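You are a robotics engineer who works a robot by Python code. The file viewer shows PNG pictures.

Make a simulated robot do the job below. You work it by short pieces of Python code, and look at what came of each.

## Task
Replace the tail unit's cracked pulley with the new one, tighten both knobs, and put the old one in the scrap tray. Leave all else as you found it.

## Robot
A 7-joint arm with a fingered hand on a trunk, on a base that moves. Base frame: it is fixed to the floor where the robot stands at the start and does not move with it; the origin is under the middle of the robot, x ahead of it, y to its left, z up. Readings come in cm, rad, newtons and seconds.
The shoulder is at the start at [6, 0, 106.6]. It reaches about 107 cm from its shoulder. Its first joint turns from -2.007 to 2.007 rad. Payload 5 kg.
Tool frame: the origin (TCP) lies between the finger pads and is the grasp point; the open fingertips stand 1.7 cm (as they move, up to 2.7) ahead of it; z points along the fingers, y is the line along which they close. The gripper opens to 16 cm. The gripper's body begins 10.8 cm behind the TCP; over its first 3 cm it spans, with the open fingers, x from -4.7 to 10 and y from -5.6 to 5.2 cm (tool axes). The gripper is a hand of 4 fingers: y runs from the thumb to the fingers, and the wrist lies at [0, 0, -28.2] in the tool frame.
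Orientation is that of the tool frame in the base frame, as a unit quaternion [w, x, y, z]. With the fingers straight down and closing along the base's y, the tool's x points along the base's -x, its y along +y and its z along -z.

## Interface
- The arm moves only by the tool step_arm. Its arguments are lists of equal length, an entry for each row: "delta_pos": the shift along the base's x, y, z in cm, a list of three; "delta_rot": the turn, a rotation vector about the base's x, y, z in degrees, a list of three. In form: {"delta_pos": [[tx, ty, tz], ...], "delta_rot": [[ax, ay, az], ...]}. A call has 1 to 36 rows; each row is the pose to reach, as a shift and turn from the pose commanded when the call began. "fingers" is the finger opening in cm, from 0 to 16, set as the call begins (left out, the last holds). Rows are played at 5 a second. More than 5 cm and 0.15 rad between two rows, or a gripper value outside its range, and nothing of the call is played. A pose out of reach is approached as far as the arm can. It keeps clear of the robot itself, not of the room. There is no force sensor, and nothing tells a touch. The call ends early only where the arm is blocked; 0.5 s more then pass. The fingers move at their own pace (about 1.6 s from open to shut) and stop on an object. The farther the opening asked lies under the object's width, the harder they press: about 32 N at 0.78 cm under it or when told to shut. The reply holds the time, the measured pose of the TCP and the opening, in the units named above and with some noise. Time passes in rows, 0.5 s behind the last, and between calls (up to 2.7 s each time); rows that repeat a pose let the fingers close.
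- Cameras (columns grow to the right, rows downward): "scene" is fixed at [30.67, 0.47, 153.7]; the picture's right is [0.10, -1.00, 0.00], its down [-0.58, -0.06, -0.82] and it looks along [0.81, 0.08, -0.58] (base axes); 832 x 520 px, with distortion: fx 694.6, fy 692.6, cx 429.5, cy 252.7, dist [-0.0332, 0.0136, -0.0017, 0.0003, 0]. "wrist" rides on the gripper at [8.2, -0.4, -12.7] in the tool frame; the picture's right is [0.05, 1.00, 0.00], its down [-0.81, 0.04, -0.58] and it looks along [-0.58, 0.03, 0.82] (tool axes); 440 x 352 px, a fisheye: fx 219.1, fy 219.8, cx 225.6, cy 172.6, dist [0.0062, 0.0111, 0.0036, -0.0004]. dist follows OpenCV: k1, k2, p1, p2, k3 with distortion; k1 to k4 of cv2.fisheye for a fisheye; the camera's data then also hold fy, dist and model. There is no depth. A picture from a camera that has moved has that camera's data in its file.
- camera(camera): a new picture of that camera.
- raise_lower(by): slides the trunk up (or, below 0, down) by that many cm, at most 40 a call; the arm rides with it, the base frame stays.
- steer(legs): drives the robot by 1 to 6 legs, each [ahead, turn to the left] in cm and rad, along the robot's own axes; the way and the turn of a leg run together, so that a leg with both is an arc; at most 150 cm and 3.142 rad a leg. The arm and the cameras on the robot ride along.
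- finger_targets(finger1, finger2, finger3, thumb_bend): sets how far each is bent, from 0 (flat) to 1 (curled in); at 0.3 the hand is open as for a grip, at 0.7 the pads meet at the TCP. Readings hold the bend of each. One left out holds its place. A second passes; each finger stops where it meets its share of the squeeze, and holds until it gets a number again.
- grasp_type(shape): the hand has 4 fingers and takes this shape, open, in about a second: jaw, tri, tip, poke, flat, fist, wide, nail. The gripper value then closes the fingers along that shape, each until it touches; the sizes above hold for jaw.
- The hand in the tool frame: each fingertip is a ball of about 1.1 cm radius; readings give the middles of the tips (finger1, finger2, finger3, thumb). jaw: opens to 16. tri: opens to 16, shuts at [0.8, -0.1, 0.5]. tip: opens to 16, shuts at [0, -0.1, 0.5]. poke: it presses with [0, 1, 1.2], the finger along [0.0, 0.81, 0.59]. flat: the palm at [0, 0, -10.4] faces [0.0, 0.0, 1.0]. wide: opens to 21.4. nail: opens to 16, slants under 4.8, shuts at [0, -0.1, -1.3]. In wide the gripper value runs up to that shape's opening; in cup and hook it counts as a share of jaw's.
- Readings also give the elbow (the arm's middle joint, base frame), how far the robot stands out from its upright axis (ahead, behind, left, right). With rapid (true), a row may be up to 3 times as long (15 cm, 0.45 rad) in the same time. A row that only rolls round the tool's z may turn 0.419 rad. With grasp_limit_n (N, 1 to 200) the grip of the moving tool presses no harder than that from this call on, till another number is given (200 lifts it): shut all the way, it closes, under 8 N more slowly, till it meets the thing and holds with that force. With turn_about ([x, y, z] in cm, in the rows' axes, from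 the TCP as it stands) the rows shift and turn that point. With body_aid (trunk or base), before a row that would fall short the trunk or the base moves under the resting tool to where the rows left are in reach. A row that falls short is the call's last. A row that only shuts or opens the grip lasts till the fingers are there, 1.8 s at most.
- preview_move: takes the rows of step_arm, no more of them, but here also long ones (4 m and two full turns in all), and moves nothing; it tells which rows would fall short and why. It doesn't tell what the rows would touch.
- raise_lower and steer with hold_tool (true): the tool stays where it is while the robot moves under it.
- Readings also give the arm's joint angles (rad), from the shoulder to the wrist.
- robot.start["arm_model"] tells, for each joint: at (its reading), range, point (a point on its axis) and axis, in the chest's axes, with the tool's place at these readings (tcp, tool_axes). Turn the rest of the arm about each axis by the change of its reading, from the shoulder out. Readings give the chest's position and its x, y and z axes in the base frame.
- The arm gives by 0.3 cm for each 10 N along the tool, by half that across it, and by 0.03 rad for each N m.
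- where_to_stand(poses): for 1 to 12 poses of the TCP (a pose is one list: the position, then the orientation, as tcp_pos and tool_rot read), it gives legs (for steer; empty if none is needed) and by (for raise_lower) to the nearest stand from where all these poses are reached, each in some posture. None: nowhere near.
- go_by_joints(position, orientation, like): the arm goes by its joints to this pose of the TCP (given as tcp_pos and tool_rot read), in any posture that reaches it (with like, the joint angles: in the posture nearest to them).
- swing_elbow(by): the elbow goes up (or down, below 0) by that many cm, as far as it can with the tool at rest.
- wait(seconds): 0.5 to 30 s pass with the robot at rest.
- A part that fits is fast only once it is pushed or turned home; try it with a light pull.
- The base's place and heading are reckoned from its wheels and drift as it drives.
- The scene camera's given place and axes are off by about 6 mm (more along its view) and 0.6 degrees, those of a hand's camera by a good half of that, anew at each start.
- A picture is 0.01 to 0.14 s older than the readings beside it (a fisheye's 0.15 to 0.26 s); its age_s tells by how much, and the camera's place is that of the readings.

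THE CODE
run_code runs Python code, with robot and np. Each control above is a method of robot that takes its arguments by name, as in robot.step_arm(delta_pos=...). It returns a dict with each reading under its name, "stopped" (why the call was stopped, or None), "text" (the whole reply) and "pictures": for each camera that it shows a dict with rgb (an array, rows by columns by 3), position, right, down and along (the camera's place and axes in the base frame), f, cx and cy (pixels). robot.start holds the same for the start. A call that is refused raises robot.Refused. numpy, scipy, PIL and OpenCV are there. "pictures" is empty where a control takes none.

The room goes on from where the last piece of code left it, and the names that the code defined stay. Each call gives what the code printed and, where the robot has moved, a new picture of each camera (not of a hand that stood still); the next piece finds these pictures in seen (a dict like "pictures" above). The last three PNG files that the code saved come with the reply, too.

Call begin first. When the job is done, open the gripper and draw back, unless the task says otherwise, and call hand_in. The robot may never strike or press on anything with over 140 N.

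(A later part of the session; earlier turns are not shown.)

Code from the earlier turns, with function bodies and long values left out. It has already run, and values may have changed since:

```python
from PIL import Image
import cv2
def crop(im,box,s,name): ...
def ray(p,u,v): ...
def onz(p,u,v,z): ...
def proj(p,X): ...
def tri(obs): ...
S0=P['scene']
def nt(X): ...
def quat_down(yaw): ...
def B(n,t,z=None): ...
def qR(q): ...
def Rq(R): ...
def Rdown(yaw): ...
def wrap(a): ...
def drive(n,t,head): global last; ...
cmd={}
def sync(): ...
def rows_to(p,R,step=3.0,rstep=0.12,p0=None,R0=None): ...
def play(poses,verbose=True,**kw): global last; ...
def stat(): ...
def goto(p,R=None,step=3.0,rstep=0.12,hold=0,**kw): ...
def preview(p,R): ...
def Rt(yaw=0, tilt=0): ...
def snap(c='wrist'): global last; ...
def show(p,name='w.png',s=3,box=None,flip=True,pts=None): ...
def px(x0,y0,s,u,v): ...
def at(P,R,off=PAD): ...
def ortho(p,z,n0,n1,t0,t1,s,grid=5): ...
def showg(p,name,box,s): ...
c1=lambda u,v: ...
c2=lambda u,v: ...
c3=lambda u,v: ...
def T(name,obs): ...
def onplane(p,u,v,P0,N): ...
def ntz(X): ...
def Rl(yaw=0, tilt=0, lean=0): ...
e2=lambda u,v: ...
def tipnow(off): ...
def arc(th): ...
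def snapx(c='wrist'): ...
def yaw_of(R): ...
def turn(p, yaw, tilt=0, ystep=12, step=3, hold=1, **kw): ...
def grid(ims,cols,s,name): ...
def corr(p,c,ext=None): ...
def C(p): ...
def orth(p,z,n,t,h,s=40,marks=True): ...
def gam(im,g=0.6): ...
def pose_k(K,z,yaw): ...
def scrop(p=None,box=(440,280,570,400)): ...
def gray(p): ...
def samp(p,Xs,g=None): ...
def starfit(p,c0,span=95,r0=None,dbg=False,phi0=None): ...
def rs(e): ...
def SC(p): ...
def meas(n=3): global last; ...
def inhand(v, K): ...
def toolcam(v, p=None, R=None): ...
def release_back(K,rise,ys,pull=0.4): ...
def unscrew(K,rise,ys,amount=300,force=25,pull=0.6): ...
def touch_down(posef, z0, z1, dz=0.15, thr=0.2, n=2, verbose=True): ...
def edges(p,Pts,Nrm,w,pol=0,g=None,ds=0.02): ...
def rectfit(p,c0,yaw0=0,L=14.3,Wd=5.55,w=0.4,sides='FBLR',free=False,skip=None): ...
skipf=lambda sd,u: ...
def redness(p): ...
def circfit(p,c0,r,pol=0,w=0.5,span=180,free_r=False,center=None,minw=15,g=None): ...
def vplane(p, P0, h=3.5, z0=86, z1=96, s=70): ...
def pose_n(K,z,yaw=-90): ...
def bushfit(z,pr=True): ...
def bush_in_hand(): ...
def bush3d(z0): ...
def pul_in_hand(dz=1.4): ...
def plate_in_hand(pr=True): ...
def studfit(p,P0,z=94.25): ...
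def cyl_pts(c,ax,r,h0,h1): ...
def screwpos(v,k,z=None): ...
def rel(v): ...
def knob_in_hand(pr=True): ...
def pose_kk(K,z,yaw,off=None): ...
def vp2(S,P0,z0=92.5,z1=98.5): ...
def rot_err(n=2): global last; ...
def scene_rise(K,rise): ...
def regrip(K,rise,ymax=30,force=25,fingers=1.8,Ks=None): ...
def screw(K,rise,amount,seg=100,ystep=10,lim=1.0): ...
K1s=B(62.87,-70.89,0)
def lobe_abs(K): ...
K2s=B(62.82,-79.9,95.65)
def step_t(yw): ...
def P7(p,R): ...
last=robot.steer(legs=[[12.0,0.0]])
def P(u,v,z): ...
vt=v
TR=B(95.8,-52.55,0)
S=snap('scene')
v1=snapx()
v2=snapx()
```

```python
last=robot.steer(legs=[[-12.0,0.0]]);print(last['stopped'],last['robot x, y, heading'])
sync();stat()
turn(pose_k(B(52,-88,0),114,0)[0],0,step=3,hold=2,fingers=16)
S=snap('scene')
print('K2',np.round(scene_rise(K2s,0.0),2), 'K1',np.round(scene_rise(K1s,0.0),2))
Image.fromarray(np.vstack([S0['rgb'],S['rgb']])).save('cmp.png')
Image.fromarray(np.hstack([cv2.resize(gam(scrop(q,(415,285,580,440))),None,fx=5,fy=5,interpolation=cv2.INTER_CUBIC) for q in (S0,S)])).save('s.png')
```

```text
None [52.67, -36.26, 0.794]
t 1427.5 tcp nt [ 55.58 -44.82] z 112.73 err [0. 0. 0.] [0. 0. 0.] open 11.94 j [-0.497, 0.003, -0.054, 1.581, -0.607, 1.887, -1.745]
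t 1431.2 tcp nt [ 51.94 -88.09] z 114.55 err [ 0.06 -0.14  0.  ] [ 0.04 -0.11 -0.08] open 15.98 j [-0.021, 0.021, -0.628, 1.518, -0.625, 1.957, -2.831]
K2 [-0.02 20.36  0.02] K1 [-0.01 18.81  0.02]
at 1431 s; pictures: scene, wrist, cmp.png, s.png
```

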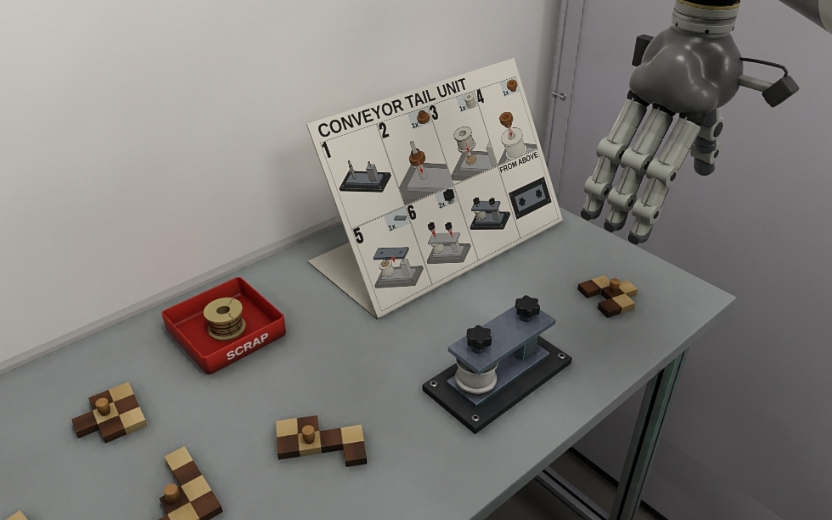

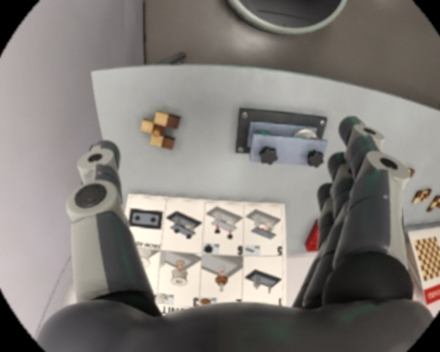

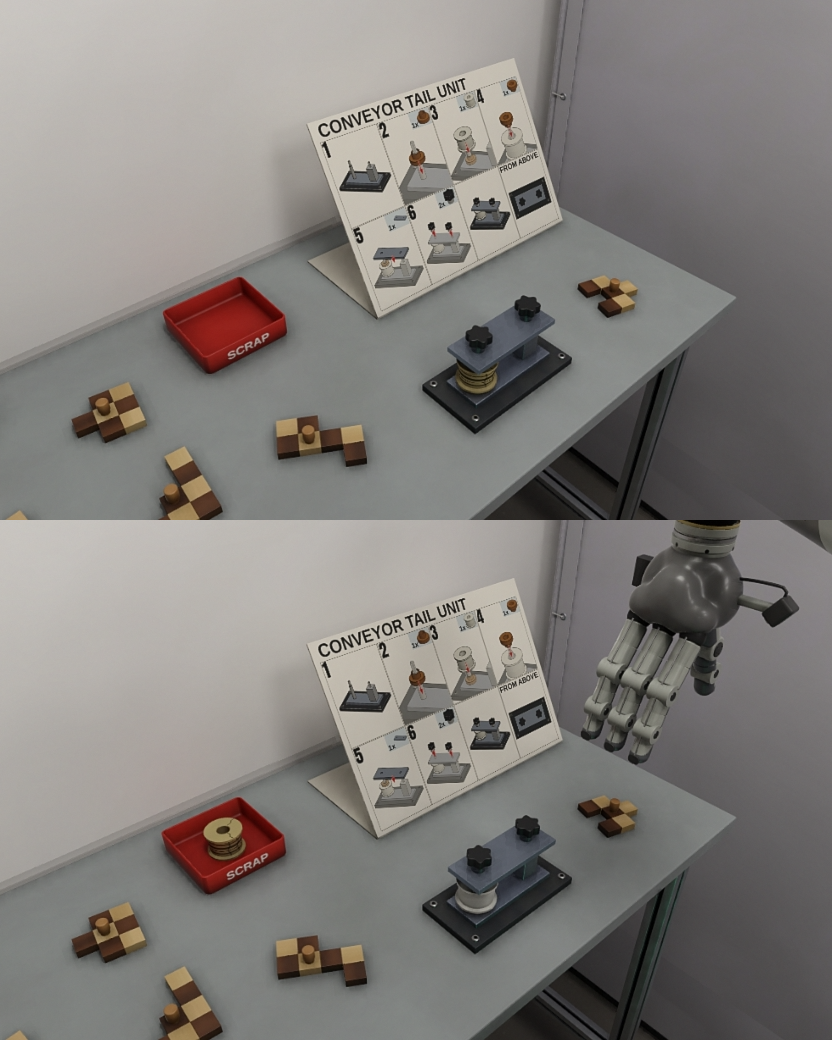

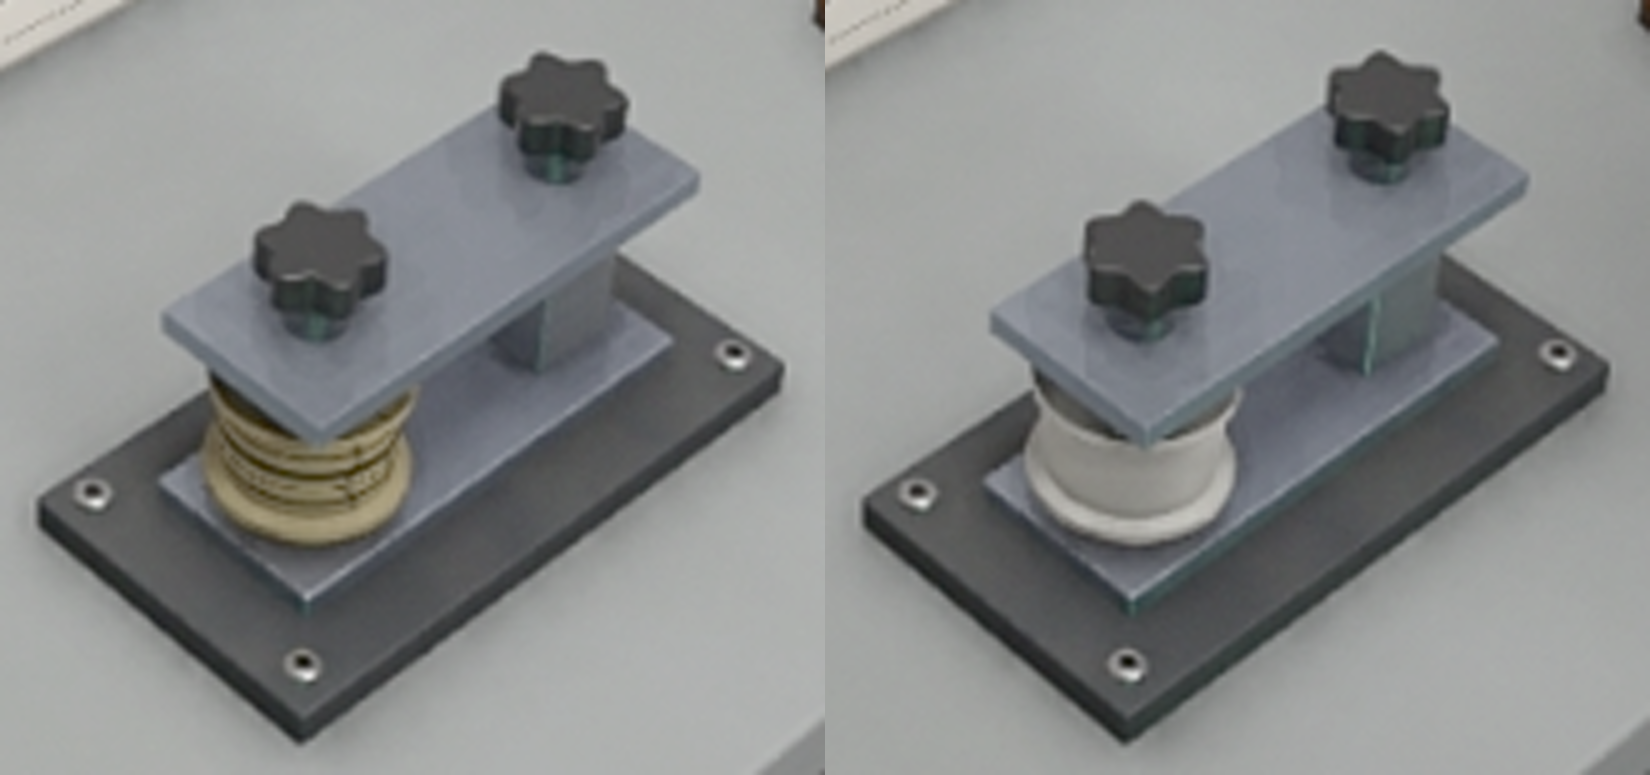

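Request:
hand_in()

```text
Handed in.
```

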